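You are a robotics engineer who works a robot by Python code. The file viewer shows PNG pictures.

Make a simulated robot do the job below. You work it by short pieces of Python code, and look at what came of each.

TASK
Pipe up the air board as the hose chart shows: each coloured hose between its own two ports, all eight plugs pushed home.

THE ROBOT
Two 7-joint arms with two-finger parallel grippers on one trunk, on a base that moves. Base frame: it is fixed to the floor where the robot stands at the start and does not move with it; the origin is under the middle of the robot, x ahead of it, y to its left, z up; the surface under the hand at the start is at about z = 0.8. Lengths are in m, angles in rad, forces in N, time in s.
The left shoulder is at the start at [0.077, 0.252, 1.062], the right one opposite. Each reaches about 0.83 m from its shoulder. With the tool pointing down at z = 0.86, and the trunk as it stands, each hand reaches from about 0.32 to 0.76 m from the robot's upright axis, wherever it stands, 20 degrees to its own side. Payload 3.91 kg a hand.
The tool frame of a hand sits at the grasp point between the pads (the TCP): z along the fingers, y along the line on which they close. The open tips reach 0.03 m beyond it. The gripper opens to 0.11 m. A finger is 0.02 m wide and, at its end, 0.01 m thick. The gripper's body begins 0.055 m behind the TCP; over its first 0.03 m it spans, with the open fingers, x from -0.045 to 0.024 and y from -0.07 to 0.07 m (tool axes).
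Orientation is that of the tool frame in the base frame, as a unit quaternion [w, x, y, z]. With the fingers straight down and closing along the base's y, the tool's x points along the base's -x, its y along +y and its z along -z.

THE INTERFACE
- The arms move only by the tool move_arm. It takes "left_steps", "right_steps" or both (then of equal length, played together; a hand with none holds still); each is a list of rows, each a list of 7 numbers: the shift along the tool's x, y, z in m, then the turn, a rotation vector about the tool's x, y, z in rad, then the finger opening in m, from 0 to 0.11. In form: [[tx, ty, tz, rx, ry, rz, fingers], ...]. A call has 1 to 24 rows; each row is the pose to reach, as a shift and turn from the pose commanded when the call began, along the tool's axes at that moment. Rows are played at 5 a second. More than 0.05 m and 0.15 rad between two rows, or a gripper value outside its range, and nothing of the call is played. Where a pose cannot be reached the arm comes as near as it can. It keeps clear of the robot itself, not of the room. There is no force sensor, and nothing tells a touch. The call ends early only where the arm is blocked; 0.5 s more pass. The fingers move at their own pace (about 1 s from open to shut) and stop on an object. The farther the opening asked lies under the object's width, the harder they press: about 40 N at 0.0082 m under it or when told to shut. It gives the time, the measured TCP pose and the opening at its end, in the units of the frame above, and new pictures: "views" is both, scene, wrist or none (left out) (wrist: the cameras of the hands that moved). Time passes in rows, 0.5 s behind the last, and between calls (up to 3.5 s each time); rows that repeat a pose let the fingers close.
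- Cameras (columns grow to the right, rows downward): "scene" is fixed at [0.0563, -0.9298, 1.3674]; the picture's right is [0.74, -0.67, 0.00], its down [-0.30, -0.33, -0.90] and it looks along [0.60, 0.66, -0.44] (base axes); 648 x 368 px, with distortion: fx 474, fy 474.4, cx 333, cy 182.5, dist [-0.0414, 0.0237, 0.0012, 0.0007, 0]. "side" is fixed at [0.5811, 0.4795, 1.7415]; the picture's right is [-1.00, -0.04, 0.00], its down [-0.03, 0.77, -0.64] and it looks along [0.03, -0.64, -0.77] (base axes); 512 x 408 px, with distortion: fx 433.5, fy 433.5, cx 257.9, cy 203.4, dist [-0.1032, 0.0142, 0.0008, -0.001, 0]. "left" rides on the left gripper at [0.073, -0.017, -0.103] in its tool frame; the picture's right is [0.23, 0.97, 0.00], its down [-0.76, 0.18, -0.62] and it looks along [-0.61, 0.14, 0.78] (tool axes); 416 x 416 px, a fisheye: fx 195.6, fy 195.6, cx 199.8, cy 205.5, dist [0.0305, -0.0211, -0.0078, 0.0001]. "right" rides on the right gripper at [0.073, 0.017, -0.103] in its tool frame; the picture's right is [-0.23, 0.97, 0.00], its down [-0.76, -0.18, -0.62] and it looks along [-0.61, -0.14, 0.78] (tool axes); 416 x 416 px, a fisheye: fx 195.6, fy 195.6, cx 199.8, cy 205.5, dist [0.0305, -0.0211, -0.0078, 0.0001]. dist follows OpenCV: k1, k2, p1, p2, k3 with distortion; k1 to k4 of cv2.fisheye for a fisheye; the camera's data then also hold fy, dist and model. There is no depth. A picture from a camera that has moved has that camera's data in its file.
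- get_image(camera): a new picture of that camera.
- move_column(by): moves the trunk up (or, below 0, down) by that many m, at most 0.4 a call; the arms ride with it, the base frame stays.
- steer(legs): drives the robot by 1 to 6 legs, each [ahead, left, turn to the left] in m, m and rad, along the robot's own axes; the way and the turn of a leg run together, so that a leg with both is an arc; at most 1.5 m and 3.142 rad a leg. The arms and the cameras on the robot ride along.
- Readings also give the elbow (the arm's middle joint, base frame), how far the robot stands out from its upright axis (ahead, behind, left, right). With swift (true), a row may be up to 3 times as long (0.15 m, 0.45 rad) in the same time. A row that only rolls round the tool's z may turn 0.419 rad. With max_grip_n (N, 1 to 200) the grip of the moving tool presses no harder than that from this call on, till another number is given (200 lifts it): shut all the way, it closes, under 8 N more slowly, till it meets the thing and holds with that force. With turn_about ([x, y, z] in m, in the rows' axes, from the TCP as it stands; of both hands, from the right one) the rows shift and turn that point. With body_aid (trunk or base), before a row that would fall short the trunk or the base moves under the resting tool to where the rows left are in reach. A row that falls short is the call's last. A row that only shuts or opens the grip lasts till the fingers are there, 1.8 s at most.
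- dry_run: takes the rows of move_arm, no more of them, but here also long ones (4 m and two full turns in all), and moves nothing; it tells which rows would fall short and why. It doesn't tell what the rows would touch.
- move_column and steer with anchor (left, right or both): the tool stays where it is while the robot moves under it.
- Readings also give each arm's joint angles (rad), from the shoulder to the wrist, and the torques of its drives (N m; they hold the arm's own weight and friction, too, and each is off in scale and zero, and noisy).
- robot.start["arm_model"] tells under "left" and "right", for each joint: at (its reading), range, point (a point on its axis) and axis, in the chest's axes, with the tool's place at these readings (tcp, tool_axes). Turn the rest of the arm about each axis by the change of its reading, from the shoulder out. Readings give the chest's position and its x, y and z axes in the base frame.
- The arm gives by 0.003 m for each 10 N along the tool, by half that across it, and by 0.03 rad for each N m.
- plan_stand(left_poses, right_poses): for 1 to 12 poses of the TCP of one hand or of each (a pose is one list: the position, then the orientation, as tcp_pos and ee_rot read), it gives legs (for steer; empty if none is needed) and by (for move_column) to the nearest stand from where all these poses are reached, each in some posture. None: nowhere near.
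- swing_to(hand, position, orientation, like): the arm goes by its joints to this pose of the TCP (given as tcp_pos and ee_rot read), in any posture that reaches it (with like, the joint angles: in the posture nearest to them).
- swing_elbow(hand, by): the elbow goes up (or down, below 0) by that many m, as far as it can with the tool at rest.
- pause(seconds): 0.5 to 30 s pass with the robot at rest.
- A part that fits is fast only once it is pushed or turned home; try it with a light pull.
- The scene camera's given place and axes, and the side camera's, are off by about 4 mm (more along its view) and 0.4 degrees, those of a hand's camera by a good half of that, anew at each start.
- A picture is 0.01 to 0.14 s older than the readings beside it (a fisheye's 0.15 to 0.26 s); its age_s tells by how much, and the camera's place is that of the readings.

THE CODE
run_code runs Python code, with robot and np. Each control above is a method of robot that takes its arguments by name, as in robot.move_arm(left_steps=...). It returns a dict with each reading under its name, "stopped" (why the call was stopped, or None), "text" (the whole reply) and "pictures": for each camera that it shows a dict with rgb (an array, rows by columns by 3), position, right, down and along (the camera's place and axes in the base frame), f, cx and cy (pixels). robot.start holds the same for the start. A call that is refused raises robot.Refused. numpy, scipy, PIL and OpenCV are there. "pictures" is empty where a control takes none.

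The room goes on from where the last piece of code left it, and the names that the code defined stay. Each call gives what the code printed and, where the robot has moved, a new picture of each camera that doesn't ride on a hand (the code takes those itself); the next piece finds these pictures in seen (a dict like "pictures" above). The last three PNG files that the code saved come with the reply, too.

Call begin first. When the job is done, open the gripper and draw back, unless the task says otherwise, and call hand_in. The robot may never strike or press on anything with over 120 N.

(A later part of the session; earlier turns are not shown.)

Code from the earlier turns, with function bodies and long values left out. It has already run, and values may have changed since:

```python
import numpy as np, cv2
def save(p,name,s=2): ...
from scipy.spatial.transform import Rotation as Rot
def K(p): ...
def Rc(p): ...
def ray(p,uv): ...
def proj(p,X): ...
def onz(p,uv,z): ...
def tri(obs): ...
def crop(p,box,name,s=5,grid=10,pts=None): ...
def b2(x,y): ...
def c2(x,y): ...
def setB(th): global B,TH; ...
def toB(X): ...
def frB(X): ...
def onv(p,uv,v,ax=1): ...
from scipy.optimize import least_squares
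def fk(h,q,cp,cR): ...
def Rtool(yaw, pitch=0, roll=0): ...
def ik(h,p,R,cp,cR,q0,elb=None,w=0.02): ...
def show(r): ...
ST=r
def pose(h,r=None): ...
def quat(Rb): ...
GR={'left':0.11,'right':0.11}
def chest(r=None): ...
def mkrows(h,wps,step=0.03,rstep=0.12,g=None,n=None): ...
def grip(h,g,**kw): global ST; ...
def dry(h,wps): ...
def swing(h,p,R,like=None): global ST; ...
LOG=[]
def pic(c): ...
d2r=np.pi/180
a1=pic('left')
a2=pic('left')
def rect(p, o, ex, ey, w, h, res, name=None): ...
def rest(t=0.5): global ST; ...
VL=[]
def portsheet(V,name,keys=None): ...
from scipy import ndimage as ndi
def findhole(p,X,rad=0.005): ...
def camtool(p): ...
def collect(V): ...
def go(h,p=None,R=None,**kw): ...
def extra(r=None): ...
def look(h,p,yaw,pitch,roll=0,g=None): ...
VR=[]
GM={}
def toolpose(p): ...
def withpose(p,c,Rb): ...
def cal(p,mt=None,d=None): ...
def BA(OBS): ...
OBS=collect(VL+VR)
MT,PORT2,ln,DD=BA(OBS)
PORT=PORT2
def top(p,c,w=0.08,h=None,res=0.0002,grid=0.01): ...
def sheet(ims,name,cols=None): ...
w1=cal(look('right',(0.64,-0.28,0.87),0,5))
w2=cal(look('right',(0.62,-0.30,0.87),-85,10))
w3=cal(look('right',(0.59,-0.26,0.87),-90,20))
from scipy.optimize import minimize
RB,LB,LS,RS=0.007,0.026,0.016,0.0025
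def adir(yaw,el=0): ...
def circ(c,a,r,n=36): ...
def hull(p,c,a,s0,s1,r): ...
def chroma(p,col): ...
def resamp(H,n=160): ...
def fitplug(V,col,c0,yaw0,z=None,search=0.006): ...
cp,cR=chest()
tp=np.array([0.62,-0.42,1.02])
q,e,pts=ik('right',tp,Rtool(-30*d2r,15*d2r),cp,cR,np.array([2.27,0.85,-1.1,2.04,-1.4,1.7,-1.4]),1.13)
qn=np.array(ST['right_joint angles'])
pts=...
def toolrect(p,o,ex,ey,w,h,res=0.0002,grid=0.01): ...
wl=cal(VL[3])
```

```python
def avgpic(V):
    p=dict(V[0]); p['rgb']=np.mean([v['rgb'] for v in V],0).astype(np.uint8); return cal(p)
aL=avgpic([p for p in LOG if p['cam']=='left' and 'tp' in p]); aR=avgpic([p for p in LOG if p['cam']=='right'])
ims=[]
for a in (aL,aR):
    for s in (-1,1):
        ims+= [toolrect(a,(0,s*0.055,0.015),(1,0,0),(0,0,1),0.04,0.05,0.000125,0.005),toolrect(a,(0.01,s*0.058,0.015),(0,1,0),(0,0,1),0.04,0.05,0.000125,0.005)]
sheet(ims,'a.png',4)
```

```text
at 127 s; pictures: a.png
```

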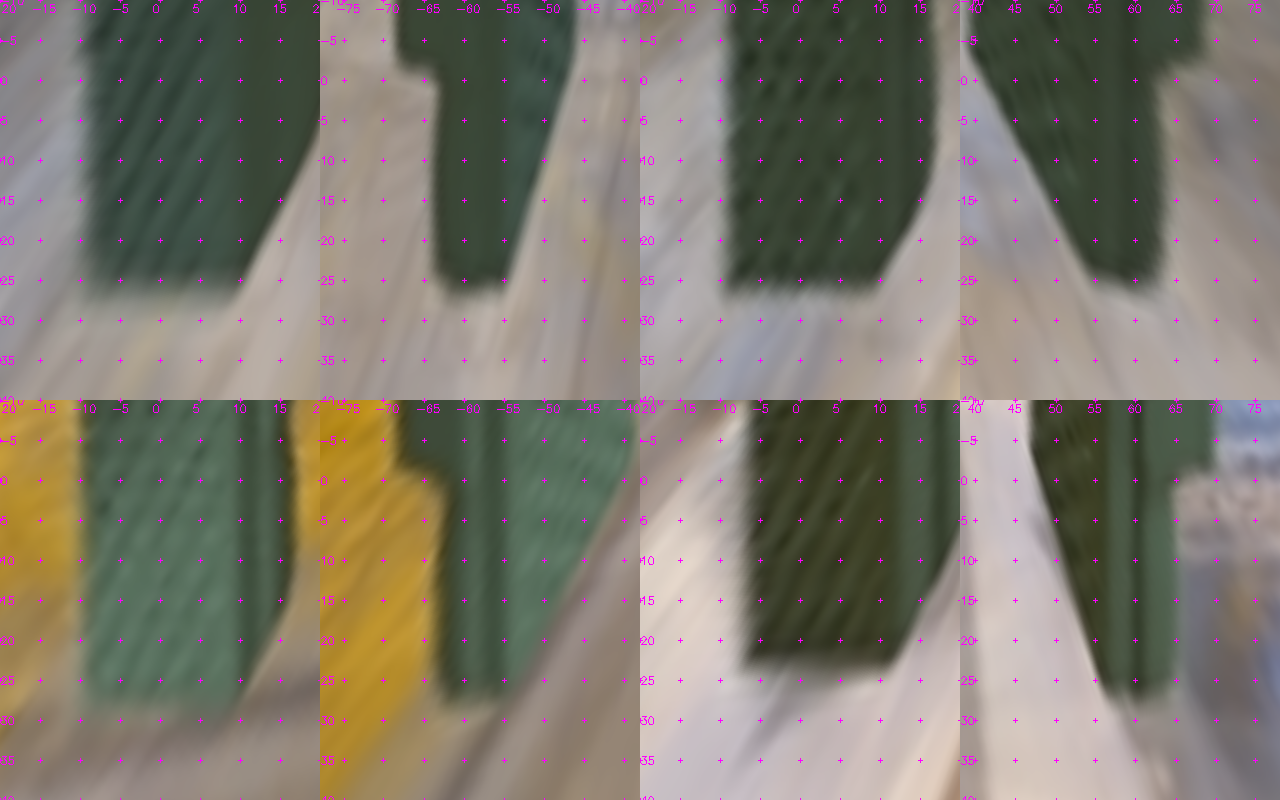

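```python
def toolpix(a,X): return proj(a,frB(a['tp']+a['tR']@np.array(X)))
FOBS={'left':[toolpix(aL,(0.01,-0.0637,0.02)),toolpix(aL,(0.01,0.0632,0.02)),toolpix(aL,(0.01,-0.06,0.0265)),toolpix(aL,(0.01,0.06,0.0265))],
      'right':[toolpix(aR,(0.01,-0.063,0.02)),toolpix(aR,(0.01,0.065,0.02)),toolpix(aR,(0.01,-0.059,0.0275)),toolpix(aR,(0.01,0.061,0.027))]}
def fingres(mt):
    out={}
    for h,a in (('left',aL),('right',aR)):
        q=withpose(a,mt[h][0],mt[h][1]); out[h]=np.array([onv(q,uv,0.01,0) for uv in FOBS[h]])
    l,r=out['left'],out['right']
    return np.array([(l[0,1]+l[1,1])/2,(r[0,1]+r[1,1])/2,(l[1,1]-l[0,1]-r[1,1]+r[0,1])/2,l[2:,2].mean()-r[2:,2].mean(),l[2,2]-l[3,2],r[2,2]-r[3,2]]),out
def BA(OBS):
    ids=sorted({o[0] for o in OBS}); ks=list(PORT)
    def unpack(x):
        mt={h:(GM[h][0]+x[6*i:6*i+3],GM[h][1]@Rot.from_rotvec(x[6*i+3:6*i+6]).as_matrix()) for i,h in enumerate(('left','right'))}
        return mt,x[12:36].reshape(8,3),x[36:39],x[39:].reshape(-1,6)
    def f(x,det=False):
        mt,Pp,ln,D=unpack(x); cams={i:cal(LOG[i],mt[LOG[i]['cam']],D[j]) for j,i in enumerate(ids)}
        r=np.array([proj(cams[i],frB(Pp[ks.index(k)]))-uv for i,k,uv in OBS])
        if det: return r
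        return np.concatenate([r.ravel()/0.1,(D/[.00045,.00045,.00045,.0009,.0009,.0009]).ravel(),x[:12]/([.0025]*3+[.005]*3+[.0025]*3+[.005]*3),(Pp[:,0]-ln[0]-ln[1]*Pp[:,1])/0.0002,(Pp[:,2]-ln[2])/0.0002,fingres(mt)[0]/[.0002,.0002,.0003,.0004,.0005,.0005]])
    x0=np.r_[np.zeros(12),np.array([PORT[k] for k in ks]).ravel(),0.755,0,0.85,np.zeros(6*len(ids))]
    s=least_squares(f,x0,x_scale=0.001,loss='soft_l1',f_scale=2)
    mt,Pp,ln,D=unpack(s.x); sd=np.sqrt(np.diag(np.linalg.inv(s.jac.T@s.jac)))
    r=f(s.x,True); print('rms',r.std(),'max',np.abs(r).max(),'D',D.std(0),'line',ln,sd[36:39])
    print('mount',s.x[:12],'\nsd',sd[:12]); print(fingres(mt))
    for k,X in zip(ks,Pp): print(k,X)
    return mt,dict(zip(ks,Pp)),ln,dict(zip(ids,D))
MT,PORT,ln,DD=BA(OBS)
w1,w2,w3=cal(w1),cal(w2),cal(w3)
PL={}
for col,c0,V in [('black',(0.589,-0.262,0.809),[w1,w2,w3]),('red',(0.5345,-0.26,0.809),[w1,w2,w3]),('blue',(0.657,-0.312,0.809),[w1,w2]),('yellow',(0.731,-0.285,0.809),[w1,w2,w3]+[cal(VR[0],d=DD[VR[0]['id']])])]:
    c,y,s=fitplug(V,col,c0,-np.pi/2,search=0.002); print(col,c,np.degrees(y),s); PL[col+'R']=(c,y)
def rel(h,dp=(0,0,0),dr=(0,0,0),step=0.01,g=None,about=None,hold=0,**kw):
    # shift dp and turn dr (rotvec) in bench axes, relative to the commanded pose
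    global ST
    if g is not None: GR[h]=g
    p0,R0=pose(h); dp=np.array(dp,float); dr=np.array(dr,float)
    n=max(1,int(np.ceil(max(np.linalg.norm(dp)/step,np.linalg.norm(dr)/0.1)-1e-9))); rows=[]
    for i in range(1,n+1):
        t=dp*i/n
        if about is not None: a=np.array(about)-p0; t=t+a-Rot.from_rotvec(dr*i/n).apply(a)
        rows.append([float(x) for x in (*(R0.T@t),*(R0.T@dr*i/n),GR[h])])
    ST=robot.move_arm(**{h+'_steps':rows+rows[-1:]*hold},**kw)
    if ST['stopped'] or extra(): print('NOTE',ST['stopped'],extra())
Rp=Rtool(0,25*d2r)
def pushtcp(uc,v,hc=0.003,R=Rp): return np.array([uc,v,0.801+hc])-R@np.array([0.01,0,0.027])
T=pushtcp(0.7435,-0.283)
go('right',(0.67,-0.29,0.95),Rp,g=0.0)
go('right',T-Rp[:,2]*0.03,Rp,fix=2); rest(); show(ST)
p=cal(pic('right')); save(p,'a.png',2.5)
```

```text
rms 0.035333985309398554 max 0.10430783674775057 D [0.0003 0.0004 0.0003 0.0002 0.0001 0.0002] line [0.7545 0.0024 0.8505] [0.0003 0.001  0.0007]
mount [ 0.0034  0.0019 -0.0026 -0.0035 -0.005   0.0027  0.001  -0.0034 -0.0028
 -0.0038  0.0034  0.0004] 
sd [0.0005 0.0003 0.0007 0.0014 0.0012 0.0006 0.0005 0.0005 0.0007 0.0019
 0.0022 0.0011]
(array([-0.0001,  0.0003, -0.0002, -0.0002, -0.0002,  0.0005]), {'left': array([[ 0.01  , -0.0641,  0.0212],
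       [ 0.01  ,  0.0639,  0.0214],
       [ 0.01  , -0.0604,  0.0278],
       [ 0.01  ,  0.0607,  0.028 ]]), 'right': array([[ 0.01  , -0.0639,  0.0208],
       [ 0.01  ,  0.0645,  0.0208],
       [ 0.01  , -0.0599,  0.0283],
       [ 0.01  ,  0.0605,  0.0278]])})
OUT [0.7553 0.3469 0.8505]
SUPPLY [0.7549 0.2168 0.8506]
GRIP [0.7549 0.1667 0.8505]
OPEN [0.7548 0.1166 0.8504]
BLOW [0.7546 0.0666 0.8504]
FRONT [ 0.7543 -0.0982  0.8505]
REAR [ 0.7542 -0.1682  0.8506]
INLET [ 0.7538 -0.288   0.8507]
black [ 0.588  -0.2631  0.8086] -90.08676673076684 52.03783163052208
red [ 0.5339 -0.2604  0.8086] -89.97788310731482 68.93306231277138
blue [ 0.6562 -0.3126  0.8079] -89.9716195115583 69.69620638143618
yellow [ 0.7303 -0.2849  0.8094] -89.70479588342747 55.936817127390476
t 132.2 stopped None
left tcp [0.7003 0.219  0.9998] yaw,roll,pitch [-0.1 -0.1 20. ] grip 0.1099 elb [0.363 0.346 1.108] q [ 2.56  1.31 -1.73  1.83  1.57 -1.49  0.52]
right tcp [ 0.7273 -0.283   0.861 ] yaw,roll,pitch [ 0.2  0.1 25.3] grip 0.0003 elb [ 0.574 -0.578  1.078] q [ 2.19  0.42 -1.74  1.85 -2.    1.37 -1.64]
base [ 0.179 -0.219] -0.005 chest [ 0.2403 -0.2186  1.0736]
at 132 s; pictures: scene, side, a.png
```

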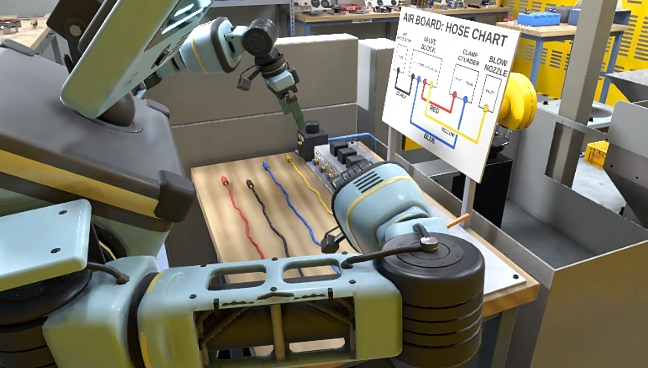

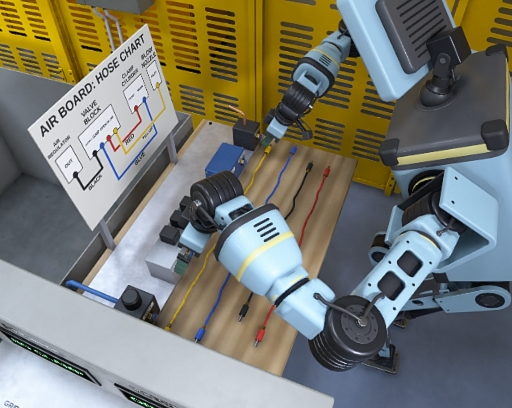

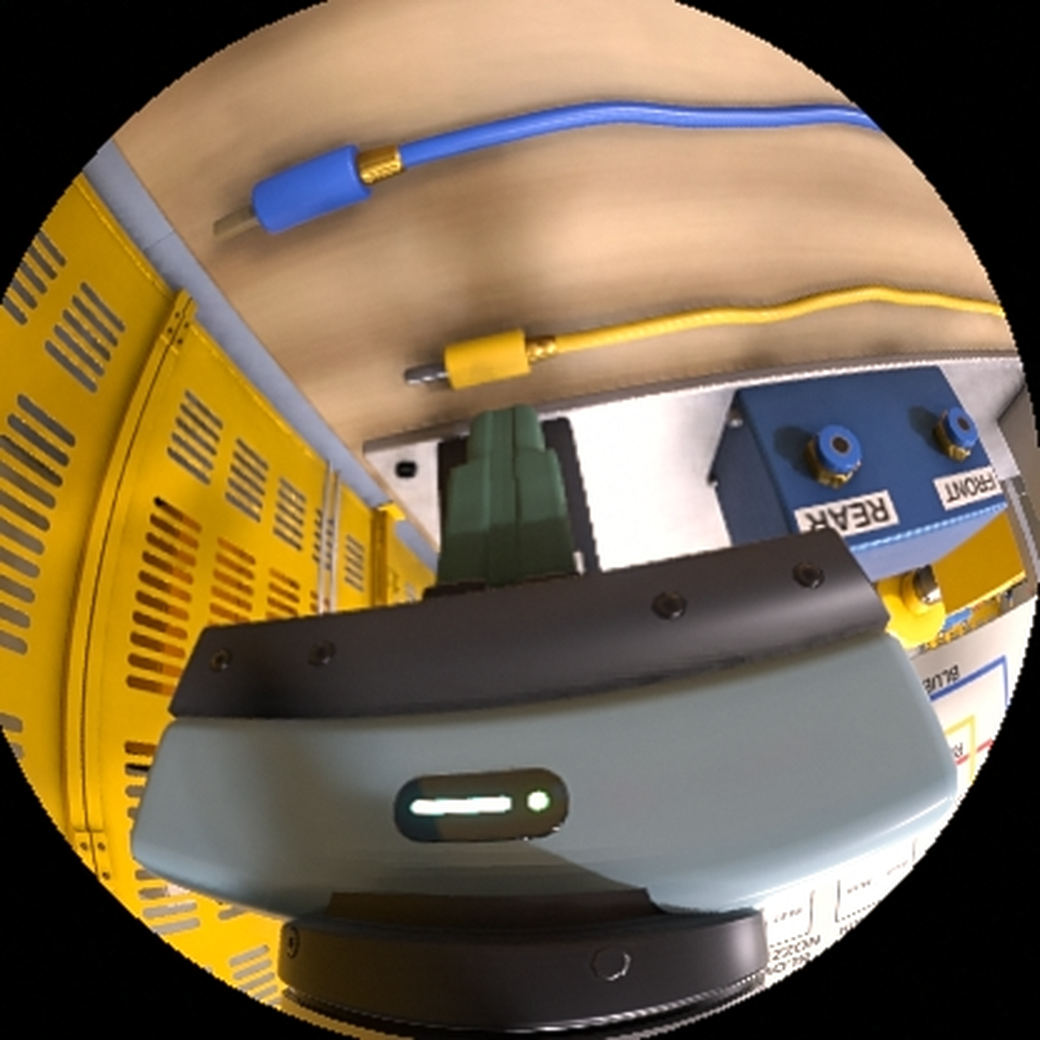

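```python
rel('right',Rp[:,2]*0.029); show(ST)
p1=cal(pic('right'))
rel('right',(-0.035,0,0),step=0.005)
rel('right',(0.004,0,0)); rel('right',(0,0,0.04)); rest()
p2=cal(pic('right'))
sheet([crop(p1,(60,30,400,260),None,3,0),crop(p2,(60,30,400,260),None,3,0)],'a.png',1)
c,y,s=fitplug([p2],'yellow',(0.70,-0.285,0.808),-np.pi/2,z=0.808,search=0.01); print(c,np.degrees(y),s)
```

```text
NOTE None ["right joints allow a turn about the tool's z of: [5.236, -1.396]"]
t 133.3 stopped None
left tcp [0.7004 0.2189 0.9999] yaw,roll,pitch [-0.1 -0.1 20. ] grip 0.1099 elb [0.363 0.346 1.108] q [ 2.56  1.31 -1.73  1.83  1.57 -1.49  0.52]
right tcp [ 0.7397 -0.282   0.8335] yaw,roll,pitch [ 0.2 -0.  25.4] grip 0.0003 elb [ 0.575 -0.576  1.064] q [ 2.14  0.4  -1.76  1.79 -2.05  1.33 -1.66]
base [ 0.179 -0.219] -0.005 chest [ 0.2403 -0.2186  1.0736]
NOTE None ["right joints allow a turn about the tool's z of: [5.236, -1.571]"]
NOTE None ["right joints allow a turn about the tool's z of: [5.236, -1.571]"]
NOTE None ["right joints allow a turn about the tool's z of: [5.061, -1.396]"]
[ 0.697  -0.2821  0.808 ] -104.71511850929224 65.5415437977452
at 137 s; pictures: scene, side, a.png
```

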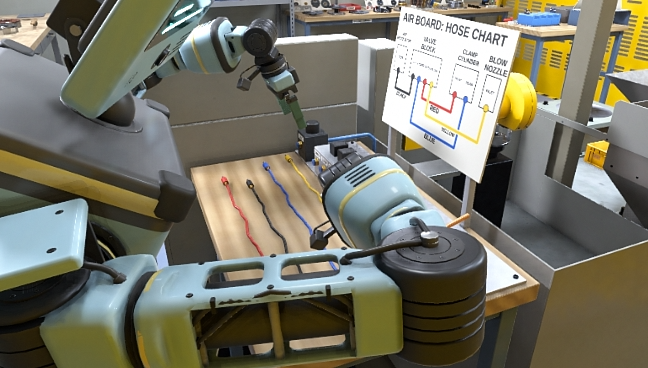

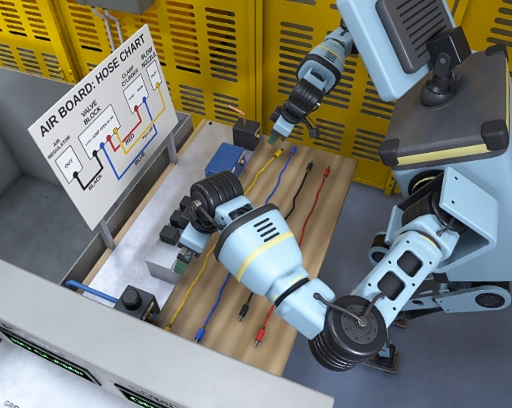

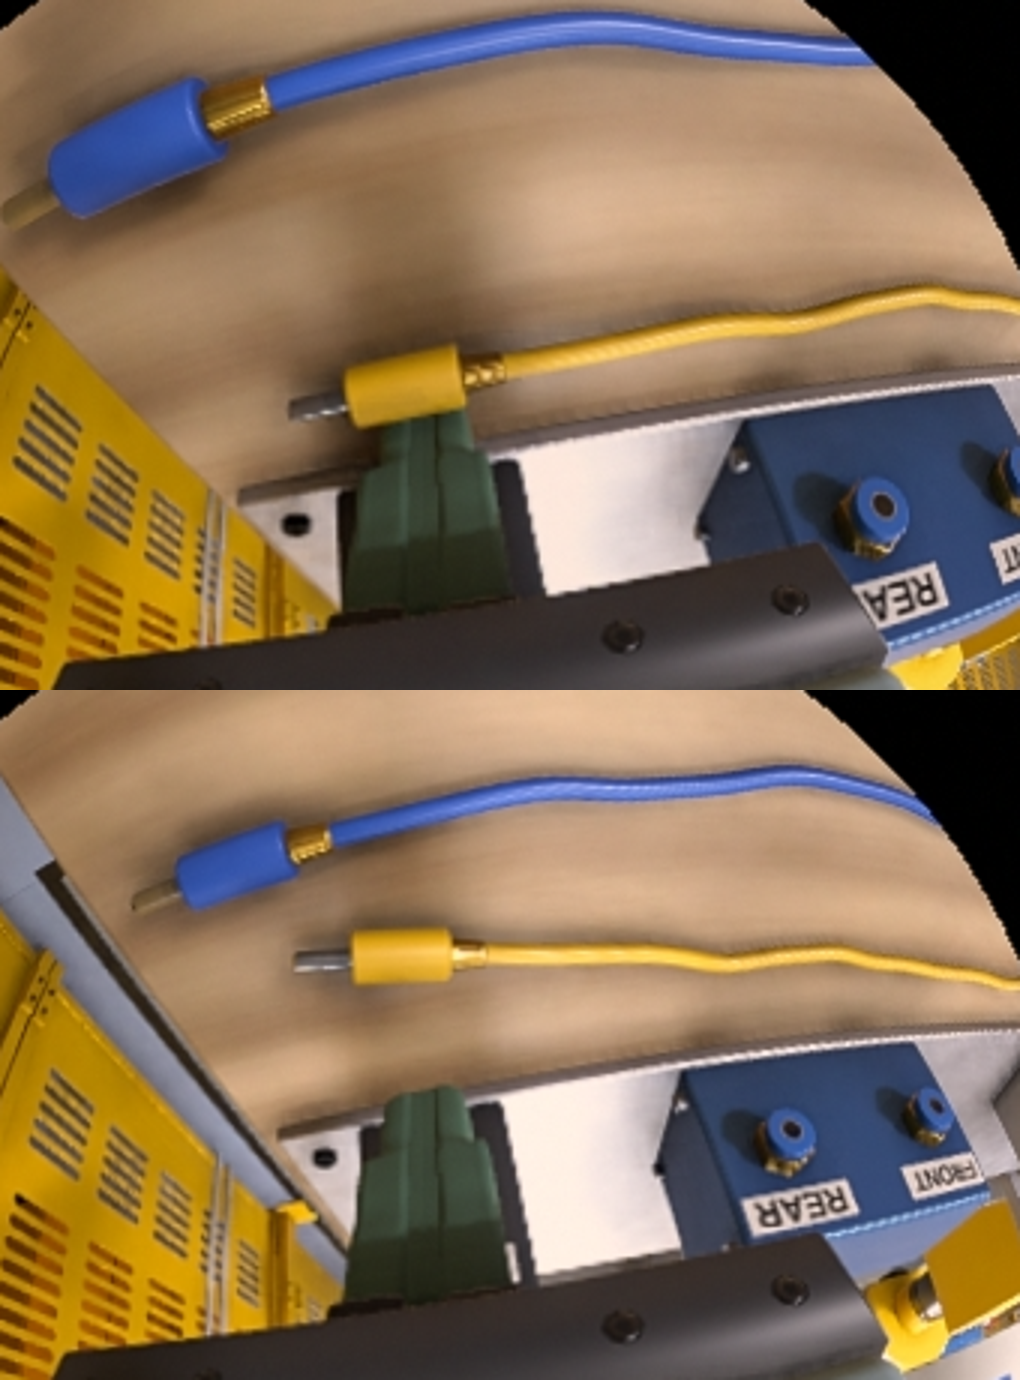

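```python
_extra=extra
def extra(r=None): return [l for l in _extra(r) if 'joints allow a turn' not in l]
go('right',(0.66,-0.30,0.95),Rtool(0,15*d2r),g=0.03)
ims=[]
for p in [VL[-1],VL[-2],a2,a1]:
    q=cal(p); im=rect(q,(0.8,0.45,0.95),(1,0,0),(0,0,-1),0.4,0.45,0.001).copy()
    for z in np.arange(0.75,1.17,0.05): y=int((1.175-z)/0.001); cv2.putText(im,'%.2f-'%z,(0,y+4),0,0.4,(255,0,255),1)
    ims.append(im); print(toB(q['position']))
    prof=im[:,200:260].mean((1,2)); hp=prof-ndi.median_filter(prof,31); j=hp[200:350].argmax()+200; print('line z',1.175-(j+.5)*0.001)
sheet(ims,'a.png',2)
for col,c0,V in [('yellow',(0.7344,0.3595,0.808),VL[7:]),('blue',(0.6587,0.333,0.808),VL[7:])]:
    V=[cal(p,d=DD.get(p['id'])) for p in V]
    c,y,s=fitplug(V,col,c0,np.pi/2,search=0.002); print(col,'L',c,np.degrees(y),s); PL[col+'L']=(c,y)
```

```text
[0.6068 0.2819 0.9733]
line z 0.9145000000000001
[0.5987 0.2288 0.974 ]
line z 0.9295
[0.5812 0.1345 0.9537]
line z 0.9215
[0.5892 0.1047 1.0611]
line z 0.9195
yellow L [0.7338 0.3592 0.8062] 89.87669851901934 36.32630513743135
blue L [0.6583 0.3329 0.8072] 90.26067464189917 46.46681175574392
at 139 s; pictures: scene, side, a.png
```

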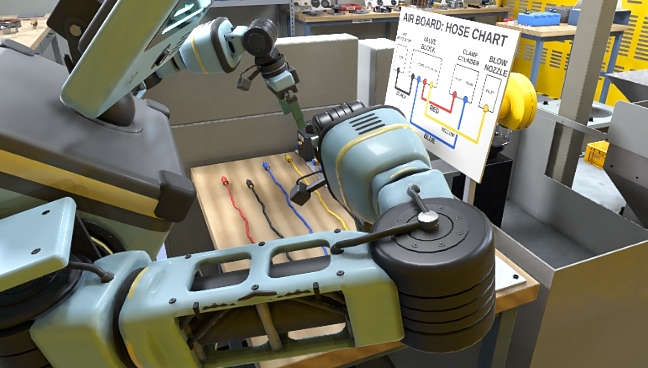

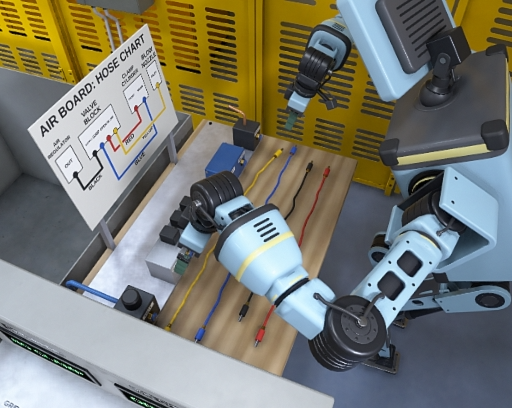

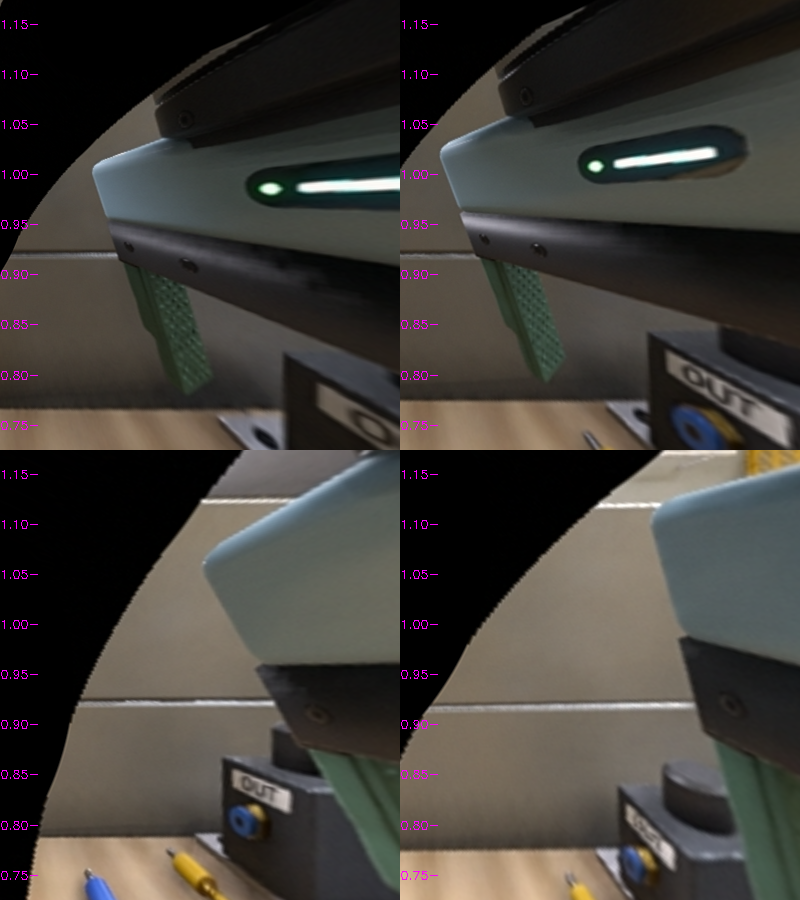

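```python
def wallgap(h='left',q=None):
    cp,cR=chest(); q=np.array(ST[h+'_joint angles']) if q is None else q
    a,R,pts=fk(h,q,cp,cR)
    def d(X): return np.linalg.norm([max(0.355-X[0],0),max(0.44-X[1],0),max(X[2]-1.117,0)])
    t=np.linspace(0,1,12)[:,None]
    arm=min(min(d(x) for x in pts[1]+(pts[3]-pts[1])*t),min(d(x) for x in pts[3]+(pts[5]-pts[3])*t))-0.062
    body=min(d(a+R@[x,y,z]) for x in(-0.05,0.03) for y in(-0.075,0.075) for z in(-0.055,-0.11))
    return round(arm,3),round(body,3),np.round(pts[3],3)
def predict(h,p,R):
    cp,cR=chest(); q,e,pts=ik(h,np.array(p),R,cp,cR,np.array(ST[h+'_joint angles'])); print('pred',h,round(e,4),np.round(q,2),wallgap(h,q))
def base(u,v,**kw):
    global ST
    c=toB(ST['chest position']); x,y,hd=ST['robot x, y, heading']; cur=toB([x,y,0])
    ST=robot.steer(legs=[[float(u-cur[0]),float(v-cur[1]),0]],**kw); 
    if ST['stopped'] or extra(): print('NOTE',ST['stopped'],extra())
base(0.18,-0.25); show(ST)
Rp=Rtool(3*d2r,25*d2r,10*d2r)
T=np.array([0.7465,0.355,0.801+0.004])-Rp@np.array([0.01,0,0.028])
predict('left',T,Rp); predict('left',T-Rp[:,2]*0.03-[0.035,0,0],Rp)
go('left',T-Rp[:,2]*0.09,Rp,g=0.0); print(wallgap())
go('left',T-Rp[:,2]*0.03,Rp,fix=2); rest(); show(ST); print(wallgap())
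p=cal(pic('left')); save(p,'a.png',2.5)
print(fitplug([p,cal(VL[-1])],'yellow',PL['yellowL'][0],np.pi/2,search=0.002), T-Rp[:,2]*0.03, p['tp'])
```

```text
t 140.2 stopped None
left tcp [0.7009 0.1907 1.0003] yaw,roll,pitch [-0.1 -0.1 20. ] grip 0.1099 elb [0.364 0.312 1.107] q [ 2.56  1.31 -1.73  1.83  1.57 -1.49  0.52]
right tcp [ 0.6615 -0.3288  0.9506] yaw,roll,pitch [ 0.  -0.3 14.8] grip 0.0299 elb [ 0.557 -0.631  1.128] q [ 2.33  0.49 -1.58  1.98 -1.63  1.56 -1.65]
base [ 0.179 -0.249] 0.002 chest [ 0.2408 -0.2485  1.0749]
pred left 0.0 [ 2.26  1.33 -1.92  1.46  1.35 -0.96  0.24] (np.float64(0.057), np.float64(0.026), array([0.363, 0.321, 1.068]))
pred left 0.0 [ 2.36  1.49 -1.91  1.67  1.29 -1.07  0.28] (np.float64(0.048), np.float64(0.031), array([0.312, 0.333, 1.066]))
(np.float64(0.05), np.float64(0.043), array([0.322, 0.331, 1.074]))
t 144.8 stopped None
left tcp [0.7327 0.3451 0.8607] yaw,roll,pitch [ 2.9 10.  24.7] grip 0.0 elb [0.349 0.323 1.072] q [ 2.25  1.38 -1.83  1.52  1.33 -1.05  0.24]
right tcp [ 0.6615 -0.3292  0.9506] yaw,roll,pitch [ 0.1 -0.2 14.8] grip 0.0299 elb [ 0.559 -0.631  1.125] q [ 2.32  0.49 -1.58  1.98 -1.64  1.56 -1.65]
base [ 0.18 -0.25] 0.002 chest [ 0.2404 -0.2506  1.0778]
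(np.float64(0.055), np.float64(0.031), array([0.349, 0.323, 1.071]))
(array([0.7372, 0.3612, 0.8025]), np.float64(1.566137273800756), np.float64(36.29278570957276)) [0.7316 0.3443 0.8609] [0.7325 0.345  0.8607]
at 145 s; pictures: scene, side, a.png
```

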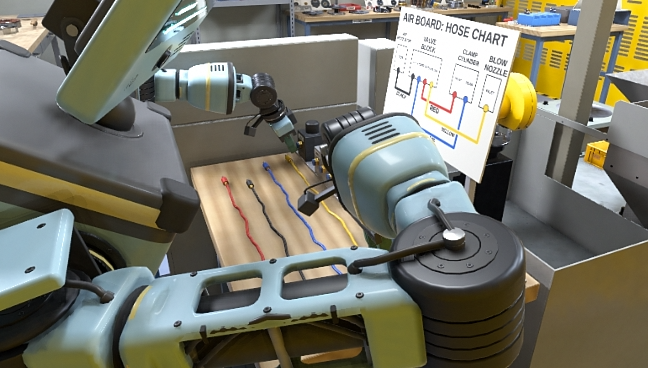

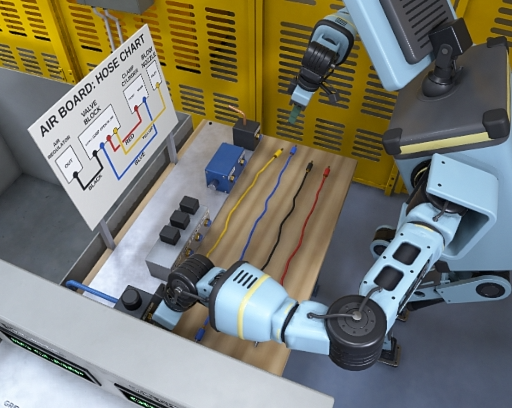

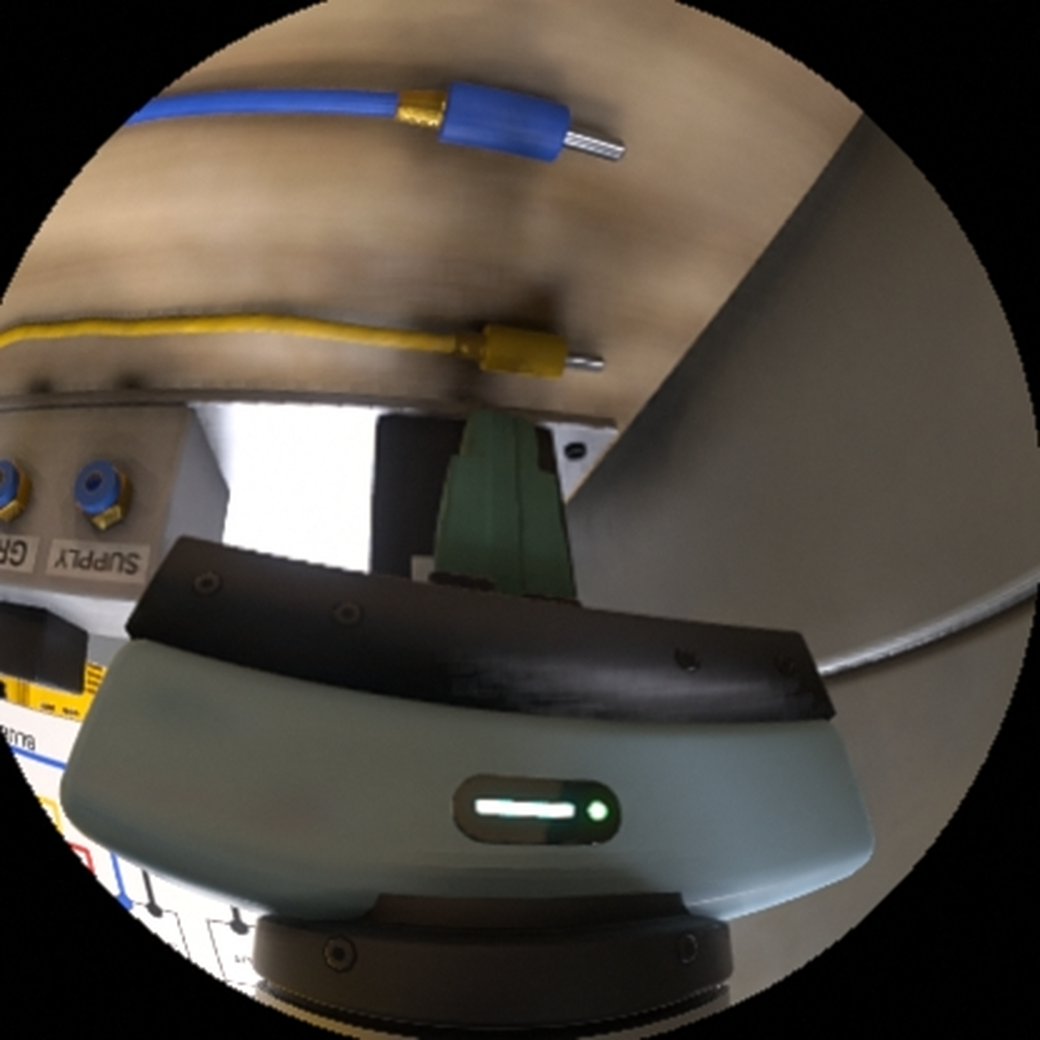

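```python
rel('left',Rp[:,2]*0.029+[-0.001,0,0]); print(pose('left')[0],T)
p1=cal(pic('left'))
rel('left',(-0.036,0,0),step=0.005)
rel('left',(0.004,0,0)); rel('left',(0,-0.005,0.04)); rest(); print(wallgap())
p2=cal(pic('left'))
sheet([crop(p1,(30,20,370,250),None,3,0),crop(p2,(30,20,370,250),None,3,0)],'a.png',1)
c,y,s=fitplug([p2],'yellow',(0.70,0.357,0.808),np.pi/2+0.2,z=0.808,search=0.01); print(c,np.degrees(y),s); PL['yellowL']=(c,y)
```

```text
[0.7433 0.35   0.8342] [0.744  0.3497 0.8342]
(np.float64(0.051), np.float64(0.03), array([0.327, 0.328, 1.069]))
[0.7022 0.3559 0.808 ] 102.55554088753766 29.405440852187933
at 151 s; pictures: scene, side, a.png
```

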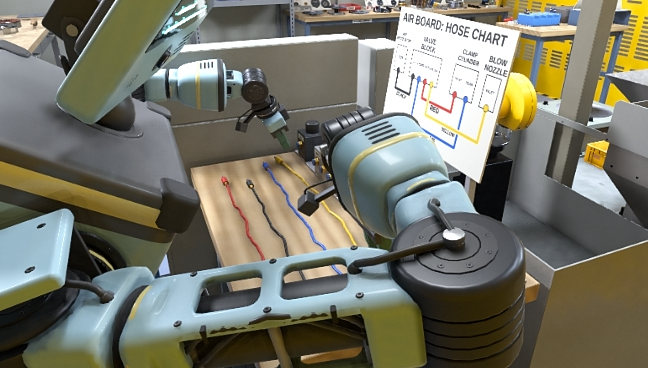

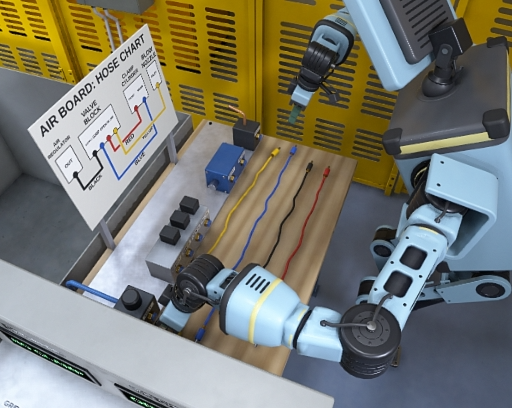

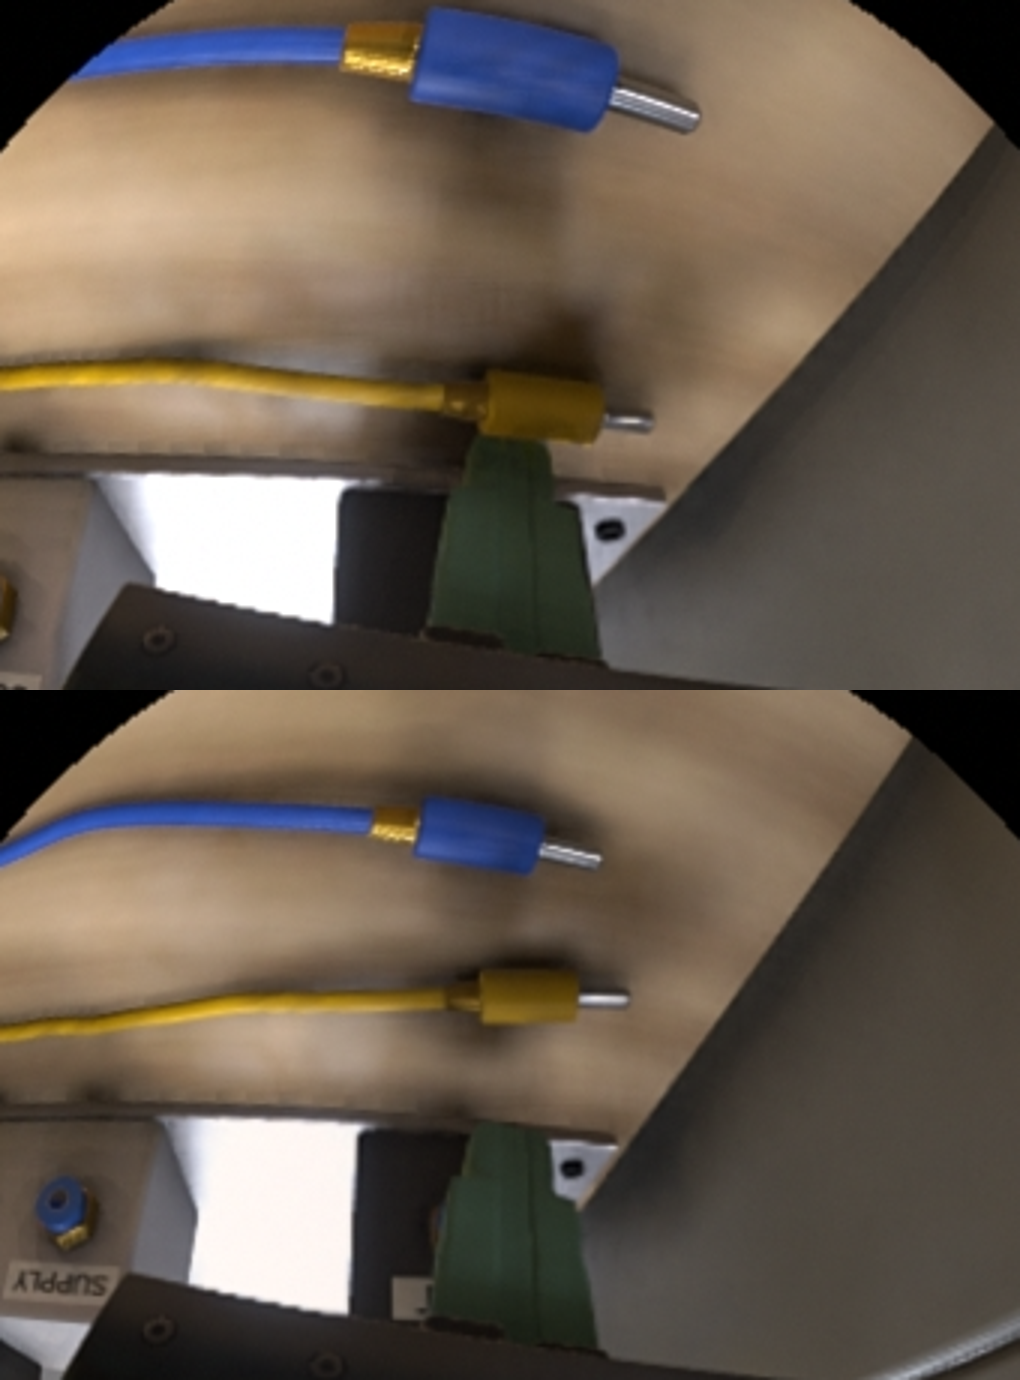

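```python
ZP=0.808
def grasp_pose(c,yaw,pitch=10,back=0.002,roll=0):
    R=Rtool(yaw,pitch*d2r,roll*d2r); pr=pitch*d2r
    hz=0.028*np.cos(pr)+0.01*np.sin(pr)+0.0012-0.007   # TCP above plug axis
    zt=hz/np.cos(pr)
    return np.array([c[0],c[1],ZP])-adir(yaw)*back-R[:,2]*zt,R
def hover(h,col,c,yaw,pitch=10,up=0.03,g=0.03,search=0.008,roll=0):
    T,R=grasp_pose(c,yaw,pitch,roll=roll)
    if not go(h,T+[0,0,up],R,g=g): raise RuntimeError('short')
    rest(); p=cal(pic(h)); c,y,s=fitplug([p],col,c,yaw,z=ZP,search=search)
    print(h,col,c,round(np.degrees(y),1),round(s,1),wallgap() if h=='left' else ''); return c,y,p
def draw(p,c,a,box=None,s=6,port=None,half=45):
    uv=proj(p,frB(c)); box=box or (uv[0]-half,uv[1]-half,uv[0]+half,uv[1]+half); box=[int(v) for v in box]
    im=crop(p,box,None,s,0)
    def pl(H,col): cv2.polylines(im,[np.round((H-box[:2]+.5)*s).astype(np.int32)],True,col,1)
    pl(hull(p,c,a,-LB/2,LB/2,RB),(0,255,0)); pl(hull(p,c,a,LB/2,LB/2+LS,RS),(0,255,255))
    if port is not None: pl(proj(p,frB(circ(port,np.array([1.,0,0]),0.003))),(255,0,255))
    return im
go('left',(0.64,0.22,0.94),Rtool(45*d2r,15*d2r),g=0.03); print(wallgap())
base(0.08,-0.19); show(ST); print(wallgap())
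T,R=grasp_pose((0.589,0.241),np.pi/2); predict('left',T,R)
T,R=grasp_pose((0.49,0.25),np.pi/2); predict('left',T,R); predict('left',T+[0,0,.08],R)
T,R=grasp_pose((0.49,-0.25),-np.pi/2); predict('right',T,R)
cL,yL,pL=hover('left','black',(0.589,0.241,ZP),np.pi/2)
cR_,yR,pR=hover('right','black',PL['blackR'][0],-np.pi/2)
sheet([draw(pL,cL,adir(yL)),draw(pR,cR_,adir(yR))],'a.png'); show(ST)
```

```text
(np.float64(0.053), np.float64(0.144), array([0.333, 0.327, 1.083]))
t 154.0 stopped None
left tcp [0.5392 0.2805 0.94  ] yaw,roll,pitch [45.1  0.3 15.3] grip 0.0301 elb [0.233 0.386 1.086] q [ 2.3   1.42 -1.6   2.    1.39 -1.63  1.35]
right tcp [ 0.5614 -0.2679  0.9488] yaw,roll,pitch [ 0.2 -0.1 14.7] grip 0.0299 elb [ 0.462 -0.571  1.127] q [ 2.31  0.49 -1.59  1.98 -1.65  1.55 -1.65]
base [ 0.081 -0.19 ] 0.008 chest [ 0.1405 -0.1904  1.0832]
(np.float64(0.042), np.float64(0.084), array([0.234, 0.386, 1.085]))
pred left 0.0 [ 2.08  1.14 -1.68  1.75  1.38 -1.53  2.19] (np.float64(0.032), np.float64(0.165), array([0.323, 0.352, 1.062]))
pred left 0.0 [ 2.11  1.41 -1.73  2.11  1.35 -1.54  2.29] (np.float64(0.049), np.float64(0.156), array([0.24 , 0.385, 1.067]))
pred left 0.0 [ 2.26  1.42 -1.64  2.12  1.49 -1.73  2.26] (np.float64(0.05), np.float64(0.156), array([0.236, 0.386, 1.082]))
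pred right 0.0 [ 2.1   0.31 -1.72  1.95 -1.63  1.61  0.08] (np.float64(0.589), np.float64(0.635), array([ 0.484, -0.516,  1.062]))
left black [0.5865 0.2397 0.808 ] 90.1 59.3 (np.float64(0.032), np.float64(0.166), array([0.321, 0.353, 1.072]))
right black [ 0.5881 -0.2635  0.808 ] -89.9 54.1 
t 160.1 stopped None
left tcp [0.5884 0.2348 0.8611] yaw,roll,pitch [90.1  0.2  9.7] grip 0.0301 elb [0.319 0.355 1.074] q [ 2.13  1.14 -1.66  1.75  1.42 -1.59  2.18]
right tcp [ 0.5881 -0.2584  0.8598] yaw,roll,pitch [-90.    0.1  10.2] grip 0.0299 elb [ 0.484 -0.515  1.08 ] q [ 2.15  0.31 -1.68  1.63 -1.59  1.64 -0.24]
base [ 0.081 -0.19 ] 0.008 chest [ 0.1394 -0.1899  1.0852]
at 160 s; pictures: scene, side, a.png
```

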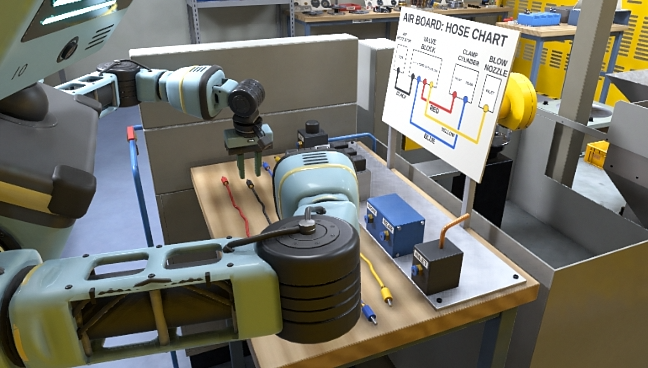

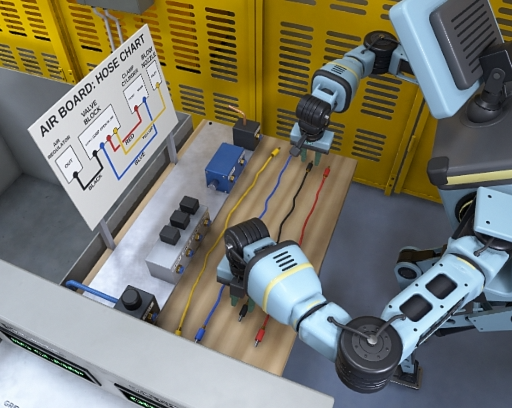

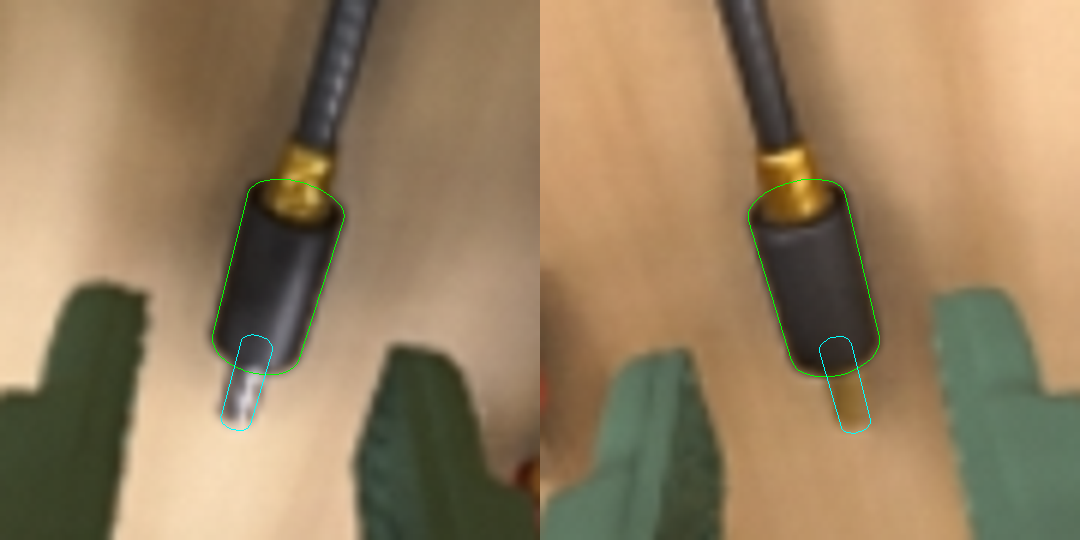

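```python
def descend(h,p,c,y,pitch=10,roll=0):
    T,R=grasp_pose(c,y,pitch,roll=roll); d=T-p['tp']; dr=Rot.from_matrix(R@p['tR'].T).as_rotvec()
    rel(h,[d[0],d[1],d[2]+0.016],dr); rest()
    q=cal(pic(h)); rel(h,[0,0,0.5*(T[2]-q['tp'][2])+0.5*(-0.016)],step=0.006); rest()
    q=cal(pic(h)); print(h,'at',q['tp'],'want',T); return q
qL=descend('left',pL,cL,yL); qR=descend('right',pR,cR_,yR)
print(grip('left',0.0),grip('right',0.0)); rest()
gL=cal(pic('left')); gR=cal(pic('right'))
sheet([draw(qL,cL,adir(yL)),draw(qR,cR_,adir(yR)),draw(gL,cL,adir(yL)),draw(gR,cR_,adir(yR))],'a.png',2); show(ST)
```

```text
left at [0.5869 0.2335 0.832 ] want [0.5865 0.2335 0.8315]
right at [ 0.5874 -0.2557  0.8322] want [ 0.5881 -0.2573  0.8315]
0.0133 0.0134
t 168.0 stopped None
left tcp [0.5873 0.2349 0.8327] yaw,roll,pitch [90.  -0.2 10.2] grip 0.0133 elb [0.321 0.353 1.063] q [ 2.07  1.14 -1.67  1.75  1.38 -1.54  2.2 ]
right tcp [ 0.5883 -0.2565  0.8319] yaw,roll,pitch [-90.    0.1  10.2] grip 0.0134 elb [ 0.482 -0.509  1.065] q [ 2.1   0.3  -1.71  1.61 -1.64  1.6  -0.24]
base [ 0.081 -0.19 ] 0.008 chest [ 0.1395 -0.1898  1.0852]
at 168 s; pictures: scene, side, a.png
```

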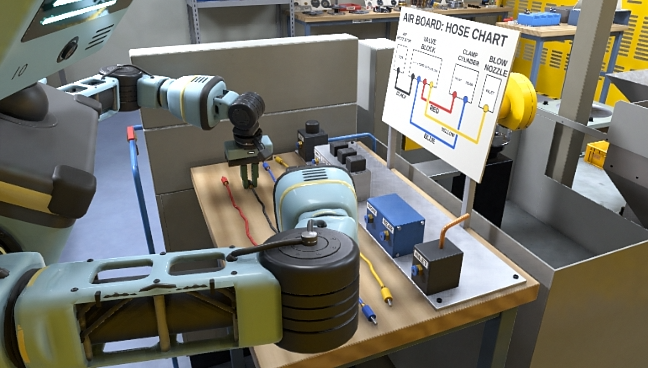

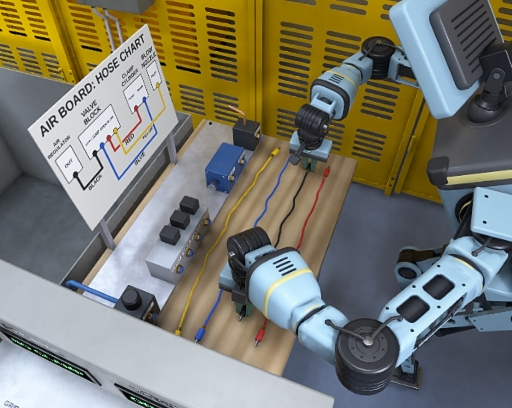

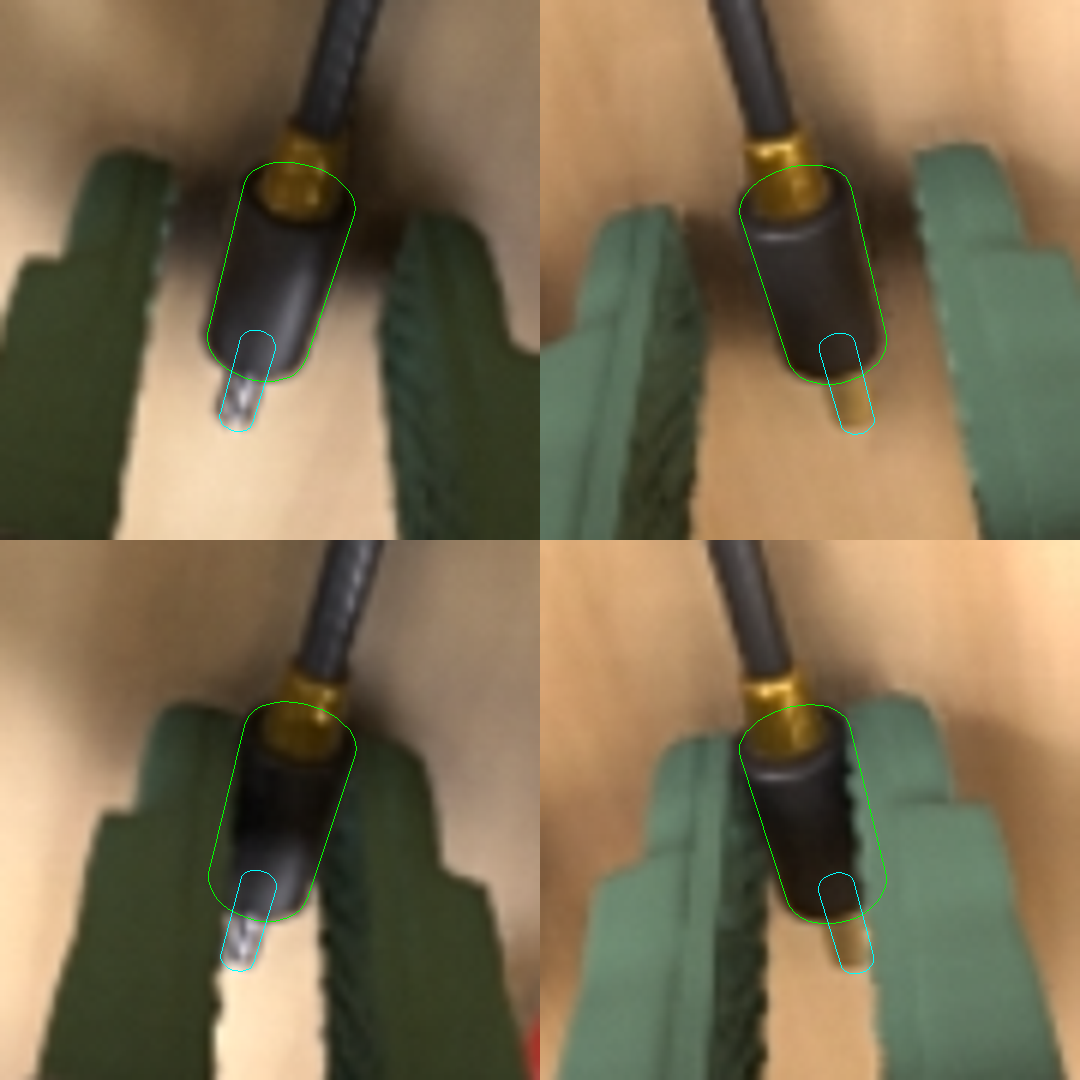

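```python
def rel2(dl,dr,step=0.012,**kw):
    global ST
    n=int(np.ceil(max(np.linalg.norm(dl),np.linalg.norm(dr))/step)); rows={}
    for h,d in (('left',dl),('right',dr)):
        R0=pose(h)[1]; rows[h+'_steps']=[[*map(float,R0.T@np.array(d,float)*i/n),0,0,0,GR[h]] for i in range(1,n+1)]
    ST=robot.move_arm(**rows,**kw)
    if ST['stopped'] or extra(): print('NOTE',ST['stopped'],extra())
rel2((0,-0.003,0.07),(0,0.003,0.07)); rest(); show(ST)
hL=cal(pic('left')); hR=cal(pic('right'))
def intool(p,c,a): return p['tR'].T@(c-p['tp']),p['tR'].T@a
def fromtool(p,ih): return p['tp']+p['tR']@ih[0],p['tR']@ih[1]
sheet([draw(hL,*fromtool(hL,intool(gL,cL,adir(yL)))),draw(hR,*fromtool(hR,intool(gR,cR_,adir(yR))))],'a.png',2)
sheet([hL['rgb'],hR['rgb']],'b.png')
```

```text
t 170.3 stopped None
left tcp [0.5868 0.2313 0.901 ] yaw,roll,pitch [90.  -0.2 10.2] grip 0.0133 elb [0.321 0.353 1.085] q [ 2.21  1.14 -1.63  1.77  1.46 -1.68  2.19]
right tcp [ 0.5876 -0.2544  0.9018] yaw,roll,pitch [-90.1   0.1  10.2] grip 0.0134 elb [ 0.483 -0.51   1.099] q [ 2.21  0.3  -1.63  1.62 -1.54  1.7  -0.25]
base [ 0.081 -0.19 ] 0.008 chest [ 0.1409 -0.1891  1.0825]
at 170 s; pictures: scene, side, a.png, b.png
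```

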